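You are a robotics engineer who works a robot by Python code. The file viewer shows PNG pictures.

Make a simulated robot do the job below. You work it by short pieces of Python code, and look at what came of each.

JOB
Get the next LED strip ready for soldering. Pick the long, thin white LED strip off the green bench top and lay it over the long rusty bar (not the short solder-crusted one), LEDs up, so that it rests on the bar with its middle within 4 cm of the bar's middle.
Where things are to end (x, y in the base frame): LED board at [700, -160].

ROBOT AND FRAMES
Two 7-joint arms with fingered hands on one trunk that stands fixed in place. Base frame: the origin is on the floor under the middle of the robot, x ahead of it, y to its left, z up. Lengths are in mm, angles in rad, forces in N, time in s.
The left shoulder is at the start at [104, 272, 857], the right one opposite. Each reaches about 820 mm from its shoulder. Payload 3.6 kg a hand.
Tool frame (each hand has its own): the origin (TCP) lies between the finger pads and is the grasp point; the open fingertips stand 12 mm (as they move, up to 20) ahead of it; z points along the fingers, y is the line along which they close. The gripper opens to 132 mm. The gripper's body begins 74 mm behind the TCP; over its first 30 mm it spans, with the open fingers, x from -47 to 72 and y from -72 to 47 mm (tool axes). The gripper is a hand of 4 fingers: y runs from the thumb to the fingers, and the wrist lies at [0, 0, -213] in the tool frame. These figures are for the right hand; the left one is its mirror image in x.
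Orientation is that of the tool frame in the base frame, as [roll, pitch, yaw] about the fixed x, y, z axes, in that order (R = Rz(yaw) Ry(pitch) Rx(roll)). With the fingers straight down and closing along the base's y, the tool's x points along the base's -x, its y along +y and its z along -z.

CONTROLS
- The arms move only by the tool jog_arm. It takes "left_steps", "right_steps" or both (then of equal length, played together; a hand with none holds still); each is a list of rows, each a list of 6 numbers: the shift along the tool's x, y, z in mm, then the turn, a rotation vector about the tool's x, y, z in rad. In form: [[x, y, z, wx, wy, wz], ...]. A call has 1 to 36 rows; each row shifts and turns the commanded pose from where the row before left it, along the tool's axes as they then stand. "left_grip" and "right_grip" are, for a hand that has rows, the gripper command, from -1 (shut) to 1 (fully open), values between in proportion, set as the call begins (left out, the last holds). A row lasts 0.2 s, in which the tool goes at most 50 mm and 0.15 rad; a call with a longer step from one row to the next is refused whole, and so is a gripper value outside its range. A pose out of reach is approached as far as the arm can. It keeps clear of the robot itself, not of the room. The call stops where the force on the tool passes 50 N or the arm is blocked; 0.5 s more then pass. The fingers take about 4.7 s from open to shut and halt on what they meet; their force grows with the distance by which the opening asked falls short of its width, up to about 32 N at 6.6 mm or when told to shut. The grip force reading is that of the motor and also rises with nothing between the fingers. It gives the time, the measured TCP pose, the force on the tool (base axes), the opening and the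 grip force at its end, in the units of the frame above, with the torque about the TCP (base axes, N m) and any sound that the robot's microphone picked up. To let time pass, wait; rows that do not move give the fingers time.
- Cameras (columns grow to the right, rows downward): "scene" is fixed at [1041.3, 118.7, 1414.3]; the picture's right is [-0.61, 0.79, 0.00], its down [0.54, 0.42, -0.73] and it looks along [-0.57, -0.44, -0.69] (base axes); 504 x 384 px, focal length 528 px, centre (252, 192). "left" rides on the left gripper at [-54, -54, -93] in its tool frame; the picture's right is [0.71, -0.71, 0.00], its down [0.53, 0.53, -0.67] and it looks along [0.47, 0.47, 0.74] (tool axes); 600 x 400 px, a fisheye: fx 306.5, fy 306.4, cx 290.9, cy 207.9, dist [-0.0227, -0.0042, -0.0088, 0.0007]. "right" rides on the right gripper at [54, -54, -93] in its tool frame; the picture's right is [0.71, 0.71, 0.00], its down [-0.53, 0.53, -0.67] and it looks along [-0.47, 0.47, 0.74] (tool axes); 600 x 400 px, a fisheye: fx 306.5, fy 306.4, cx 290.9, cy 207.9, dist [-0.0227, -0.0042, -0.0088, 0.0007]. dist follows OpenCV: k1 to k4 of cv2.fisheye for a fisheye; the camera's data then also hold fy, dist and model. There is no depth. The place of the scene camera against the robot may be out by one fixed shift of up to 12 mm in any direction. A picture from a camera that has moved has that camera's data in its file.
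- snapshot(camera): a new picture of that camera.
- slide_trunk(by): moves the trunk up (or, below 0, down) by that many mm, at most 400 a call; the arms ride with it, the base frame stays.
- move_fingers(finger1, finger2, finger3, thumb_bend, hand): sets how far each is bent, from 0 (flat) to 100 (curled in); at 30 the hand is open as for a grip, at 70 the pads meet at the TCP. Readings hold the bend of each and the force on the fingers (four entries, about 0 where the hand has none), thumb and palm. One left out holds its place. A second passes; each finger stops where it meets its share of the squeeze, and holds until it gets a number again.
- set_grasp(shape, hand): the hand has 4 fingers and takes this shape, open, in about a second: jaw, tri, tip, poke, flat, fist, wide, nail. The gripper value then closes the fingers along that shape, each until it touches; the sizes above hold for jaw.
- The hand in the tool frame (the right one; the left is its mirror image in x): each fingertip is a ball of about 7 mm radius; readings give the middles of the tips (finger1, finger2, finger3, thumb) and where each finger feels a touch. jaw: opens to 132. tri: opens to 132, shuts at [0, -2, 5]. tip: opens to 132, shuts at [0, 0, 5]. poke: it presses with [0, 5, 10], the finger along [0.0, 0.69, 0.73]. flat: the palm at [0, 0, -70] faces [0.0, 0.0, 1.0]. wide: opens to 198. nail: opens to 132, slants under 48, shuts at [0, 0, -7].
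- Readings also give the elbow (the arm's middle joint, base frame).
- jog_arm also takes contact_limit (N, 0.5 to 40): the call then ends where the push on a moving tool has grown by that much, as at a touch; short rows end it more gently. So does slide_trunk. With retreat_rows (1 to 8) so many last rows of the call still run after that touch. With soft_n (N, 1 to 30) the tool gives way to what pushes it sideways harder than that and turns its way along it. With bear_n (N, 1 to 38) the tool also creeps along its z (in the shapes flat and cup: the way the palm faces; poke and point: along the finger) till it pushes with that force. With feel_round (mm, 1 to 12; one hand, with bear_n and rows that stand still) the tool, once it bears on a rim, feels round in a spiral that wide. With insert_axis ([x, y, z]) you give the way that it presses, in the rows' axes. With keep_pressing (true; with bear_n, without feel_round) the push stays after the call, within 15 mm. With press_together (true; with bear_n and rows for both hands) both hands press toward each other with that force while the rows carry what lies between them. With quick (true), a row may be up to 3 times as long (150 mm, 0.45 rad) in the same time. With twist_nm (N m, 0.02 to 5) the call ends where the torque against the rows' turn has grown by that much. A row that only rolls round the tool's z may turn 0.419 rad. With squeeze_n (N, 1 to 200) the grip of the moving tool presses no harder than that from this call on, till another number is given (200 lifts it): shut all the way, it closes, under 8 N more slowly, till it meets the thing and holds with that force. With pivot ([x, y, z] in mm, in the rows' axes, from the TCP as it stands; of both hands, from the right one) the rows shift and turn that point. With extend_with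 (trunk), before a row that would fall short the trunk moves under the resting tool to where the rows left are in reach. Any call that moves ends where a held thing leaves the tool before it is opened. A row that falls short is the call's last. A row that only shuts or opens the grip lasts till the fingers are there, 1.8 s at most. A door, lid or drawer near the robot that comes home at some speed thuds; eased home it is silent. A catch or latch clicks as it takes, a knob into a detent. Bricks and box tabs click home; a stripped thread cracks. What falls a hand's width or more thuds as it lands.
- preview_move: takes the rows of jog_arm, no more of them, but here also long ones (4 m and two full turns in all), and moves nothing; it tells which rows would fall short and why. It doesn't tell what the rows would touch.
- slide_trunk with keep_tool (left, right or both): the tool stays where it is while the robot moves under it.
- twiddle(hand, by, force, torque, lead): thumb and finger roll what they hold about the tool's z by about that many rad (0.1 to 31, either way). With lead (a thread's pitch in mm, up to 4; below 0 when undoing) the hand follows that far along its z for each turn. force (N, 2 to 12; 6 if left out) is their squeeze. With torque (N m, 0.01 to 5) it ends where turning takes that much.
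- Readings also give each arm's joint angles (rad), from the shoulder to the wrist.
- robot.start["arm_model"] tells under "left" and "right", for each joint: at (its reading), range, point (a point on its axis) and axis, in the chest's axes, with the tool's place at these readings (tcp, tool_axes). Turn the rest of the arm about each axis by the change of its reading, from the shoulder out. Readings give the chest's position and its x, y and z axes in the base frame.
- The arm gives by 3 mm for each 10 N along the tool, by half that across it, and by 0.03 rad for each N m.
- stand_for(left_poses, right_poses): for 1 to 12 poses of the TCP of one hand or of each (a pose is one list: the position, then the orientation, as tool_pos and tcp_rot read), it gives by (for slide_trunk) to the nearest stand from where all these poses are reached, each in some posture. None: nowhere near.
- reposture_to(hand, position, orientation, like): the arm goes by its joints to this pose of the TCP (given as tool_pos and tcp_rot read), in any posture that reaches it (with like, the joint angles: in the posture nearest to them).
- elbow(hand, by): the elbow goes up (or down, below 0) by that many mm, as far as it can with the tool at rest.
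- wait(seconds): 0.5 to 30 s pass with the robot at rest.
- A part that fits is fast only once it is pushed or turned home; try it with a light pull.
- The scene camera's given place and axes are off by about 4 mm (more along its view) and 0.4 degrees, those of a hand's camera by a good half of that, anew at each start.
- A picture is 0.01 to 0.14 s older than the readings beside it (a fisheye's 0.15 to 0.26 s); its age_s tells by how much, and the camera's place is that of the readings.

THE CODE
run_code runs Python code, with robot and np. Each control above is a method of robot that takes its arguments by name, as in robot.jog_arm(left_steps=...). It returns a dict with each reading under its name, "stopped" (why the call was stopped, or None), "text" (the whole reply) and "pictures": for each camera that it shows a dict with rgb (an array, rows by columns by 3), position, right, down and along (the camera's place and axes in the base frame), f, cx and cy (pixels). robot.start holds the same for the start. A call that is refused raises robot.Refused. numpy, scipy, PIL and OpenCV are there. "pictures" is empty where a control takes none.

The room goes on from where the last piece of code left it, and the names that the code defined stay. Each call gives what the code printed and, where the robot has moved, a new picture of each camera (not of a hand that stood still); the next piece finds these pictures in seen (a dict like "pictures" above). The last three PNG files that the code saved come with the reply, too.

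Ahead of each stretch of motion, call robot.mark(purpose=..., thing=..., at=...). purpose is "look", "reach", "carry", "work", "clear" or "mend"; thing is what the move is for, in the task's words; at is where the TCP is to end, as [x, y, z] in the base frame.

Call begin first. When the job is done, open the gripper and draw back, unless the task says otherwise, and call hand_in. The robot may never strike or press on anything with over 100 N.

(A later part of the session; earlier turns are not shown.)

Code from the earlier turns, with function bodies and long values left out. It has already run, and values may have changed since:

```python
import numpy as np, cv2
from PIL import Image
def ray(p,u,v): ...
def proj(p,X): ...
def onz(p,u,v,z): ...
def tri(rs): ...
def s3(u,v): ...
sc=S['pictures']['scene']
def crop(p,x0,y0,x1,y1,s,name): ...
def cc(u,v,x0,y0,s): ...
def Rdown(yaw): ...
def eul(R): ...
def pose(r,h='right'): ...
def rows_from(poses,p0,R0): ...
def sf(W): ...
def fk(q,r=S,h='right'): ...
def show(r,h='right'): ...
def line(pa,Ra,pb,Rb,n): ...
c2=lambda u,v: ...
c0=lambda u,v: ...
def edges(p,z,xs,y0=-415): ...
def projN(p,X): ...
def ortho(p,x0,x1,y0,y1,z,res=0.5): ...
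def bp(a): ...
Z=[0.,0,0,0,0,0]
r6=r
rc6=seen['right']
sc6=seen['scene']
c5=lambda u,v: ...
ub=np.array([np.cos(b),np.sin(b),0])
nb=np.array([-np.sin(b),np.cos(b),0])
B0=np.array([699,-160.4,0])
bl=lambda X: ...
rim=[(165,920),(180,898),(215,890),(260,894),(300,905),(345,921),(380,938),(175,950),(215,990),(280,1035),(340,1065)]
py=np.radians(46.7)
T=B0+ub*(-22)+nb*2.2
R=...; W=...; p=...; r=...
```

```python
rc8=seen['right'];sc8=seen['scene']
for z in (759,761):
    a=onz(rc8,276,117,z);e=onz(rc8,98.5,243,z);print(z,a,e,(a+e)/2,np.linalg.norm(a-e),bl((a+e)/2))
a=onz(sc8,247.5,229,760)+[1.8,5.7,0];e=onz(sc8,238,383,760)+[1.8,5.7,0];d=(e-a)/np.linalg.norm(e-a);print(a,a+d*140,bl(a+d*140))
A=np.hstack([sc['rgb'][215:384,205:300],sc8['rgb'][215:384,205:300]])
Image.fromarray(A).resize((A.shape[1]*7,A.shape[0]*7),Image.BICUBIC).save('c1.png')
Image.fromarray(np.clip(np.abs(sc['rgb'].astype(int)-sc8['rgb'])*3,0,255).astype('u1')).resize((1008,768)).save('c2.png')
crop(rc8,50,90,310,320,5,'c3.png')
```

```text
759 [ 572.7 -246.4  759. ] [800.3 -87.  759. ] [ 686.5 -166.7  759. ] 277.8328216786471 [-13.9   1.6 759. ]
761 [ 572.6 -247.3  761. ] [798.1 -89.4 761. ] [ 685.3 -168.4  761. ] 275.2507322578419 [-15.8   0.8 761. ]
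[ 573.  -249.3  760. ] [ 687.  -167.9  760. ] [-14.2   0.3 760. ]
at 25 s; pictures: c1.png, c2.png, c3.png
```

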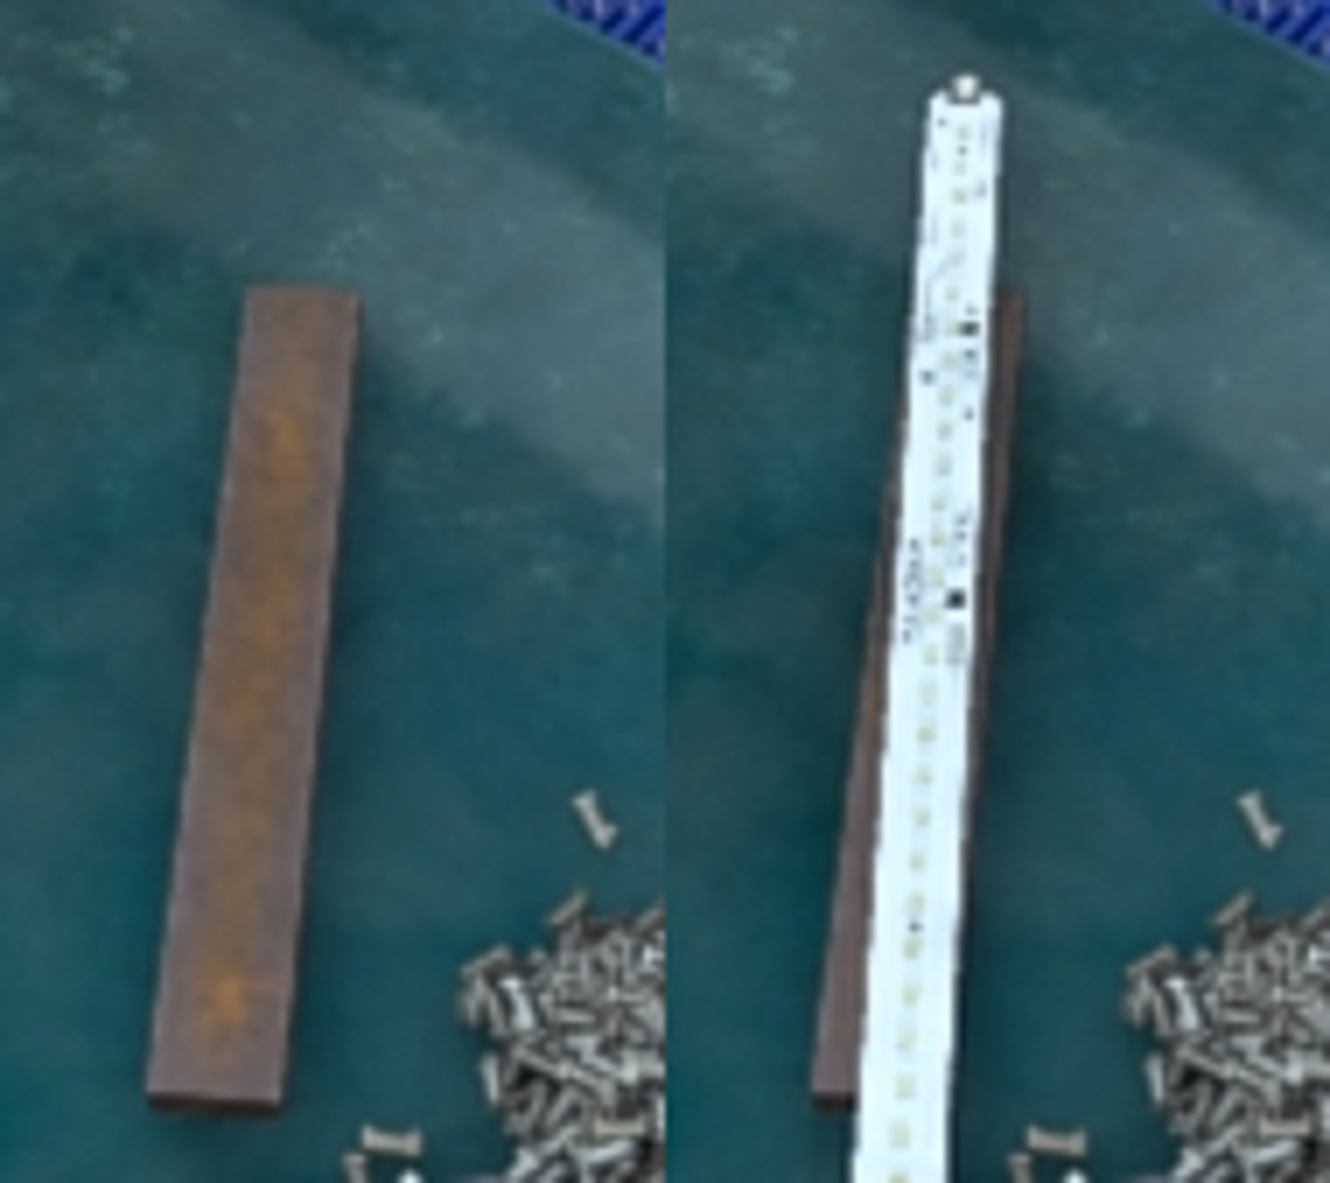

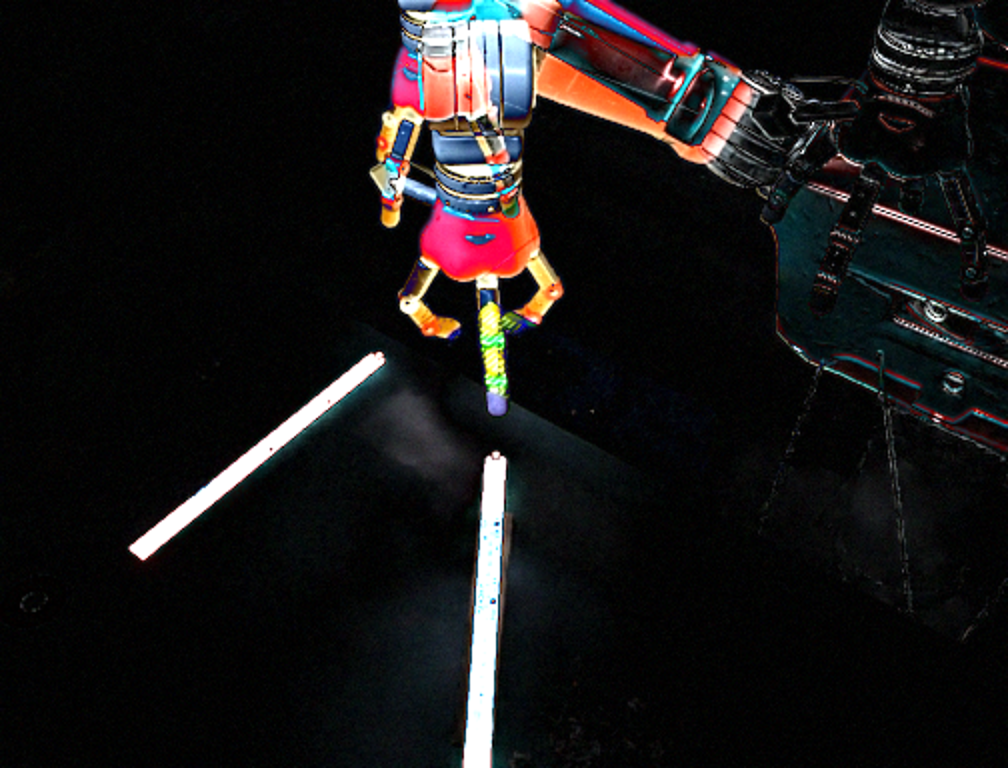

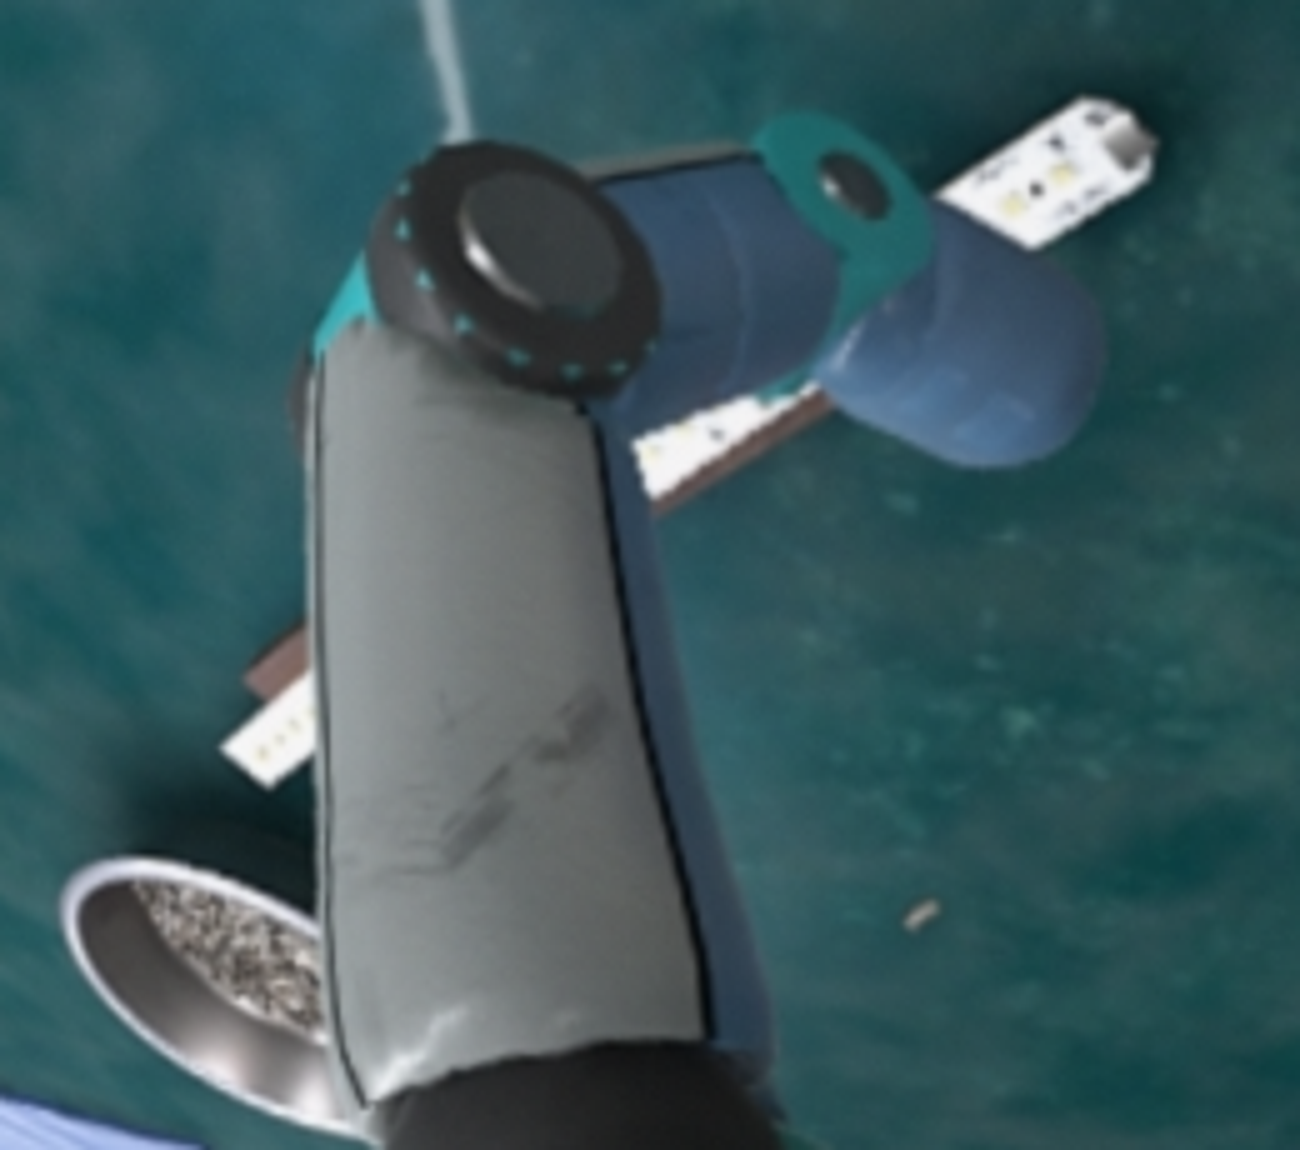

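Request:
hand_in()

```text
Handed in.
```

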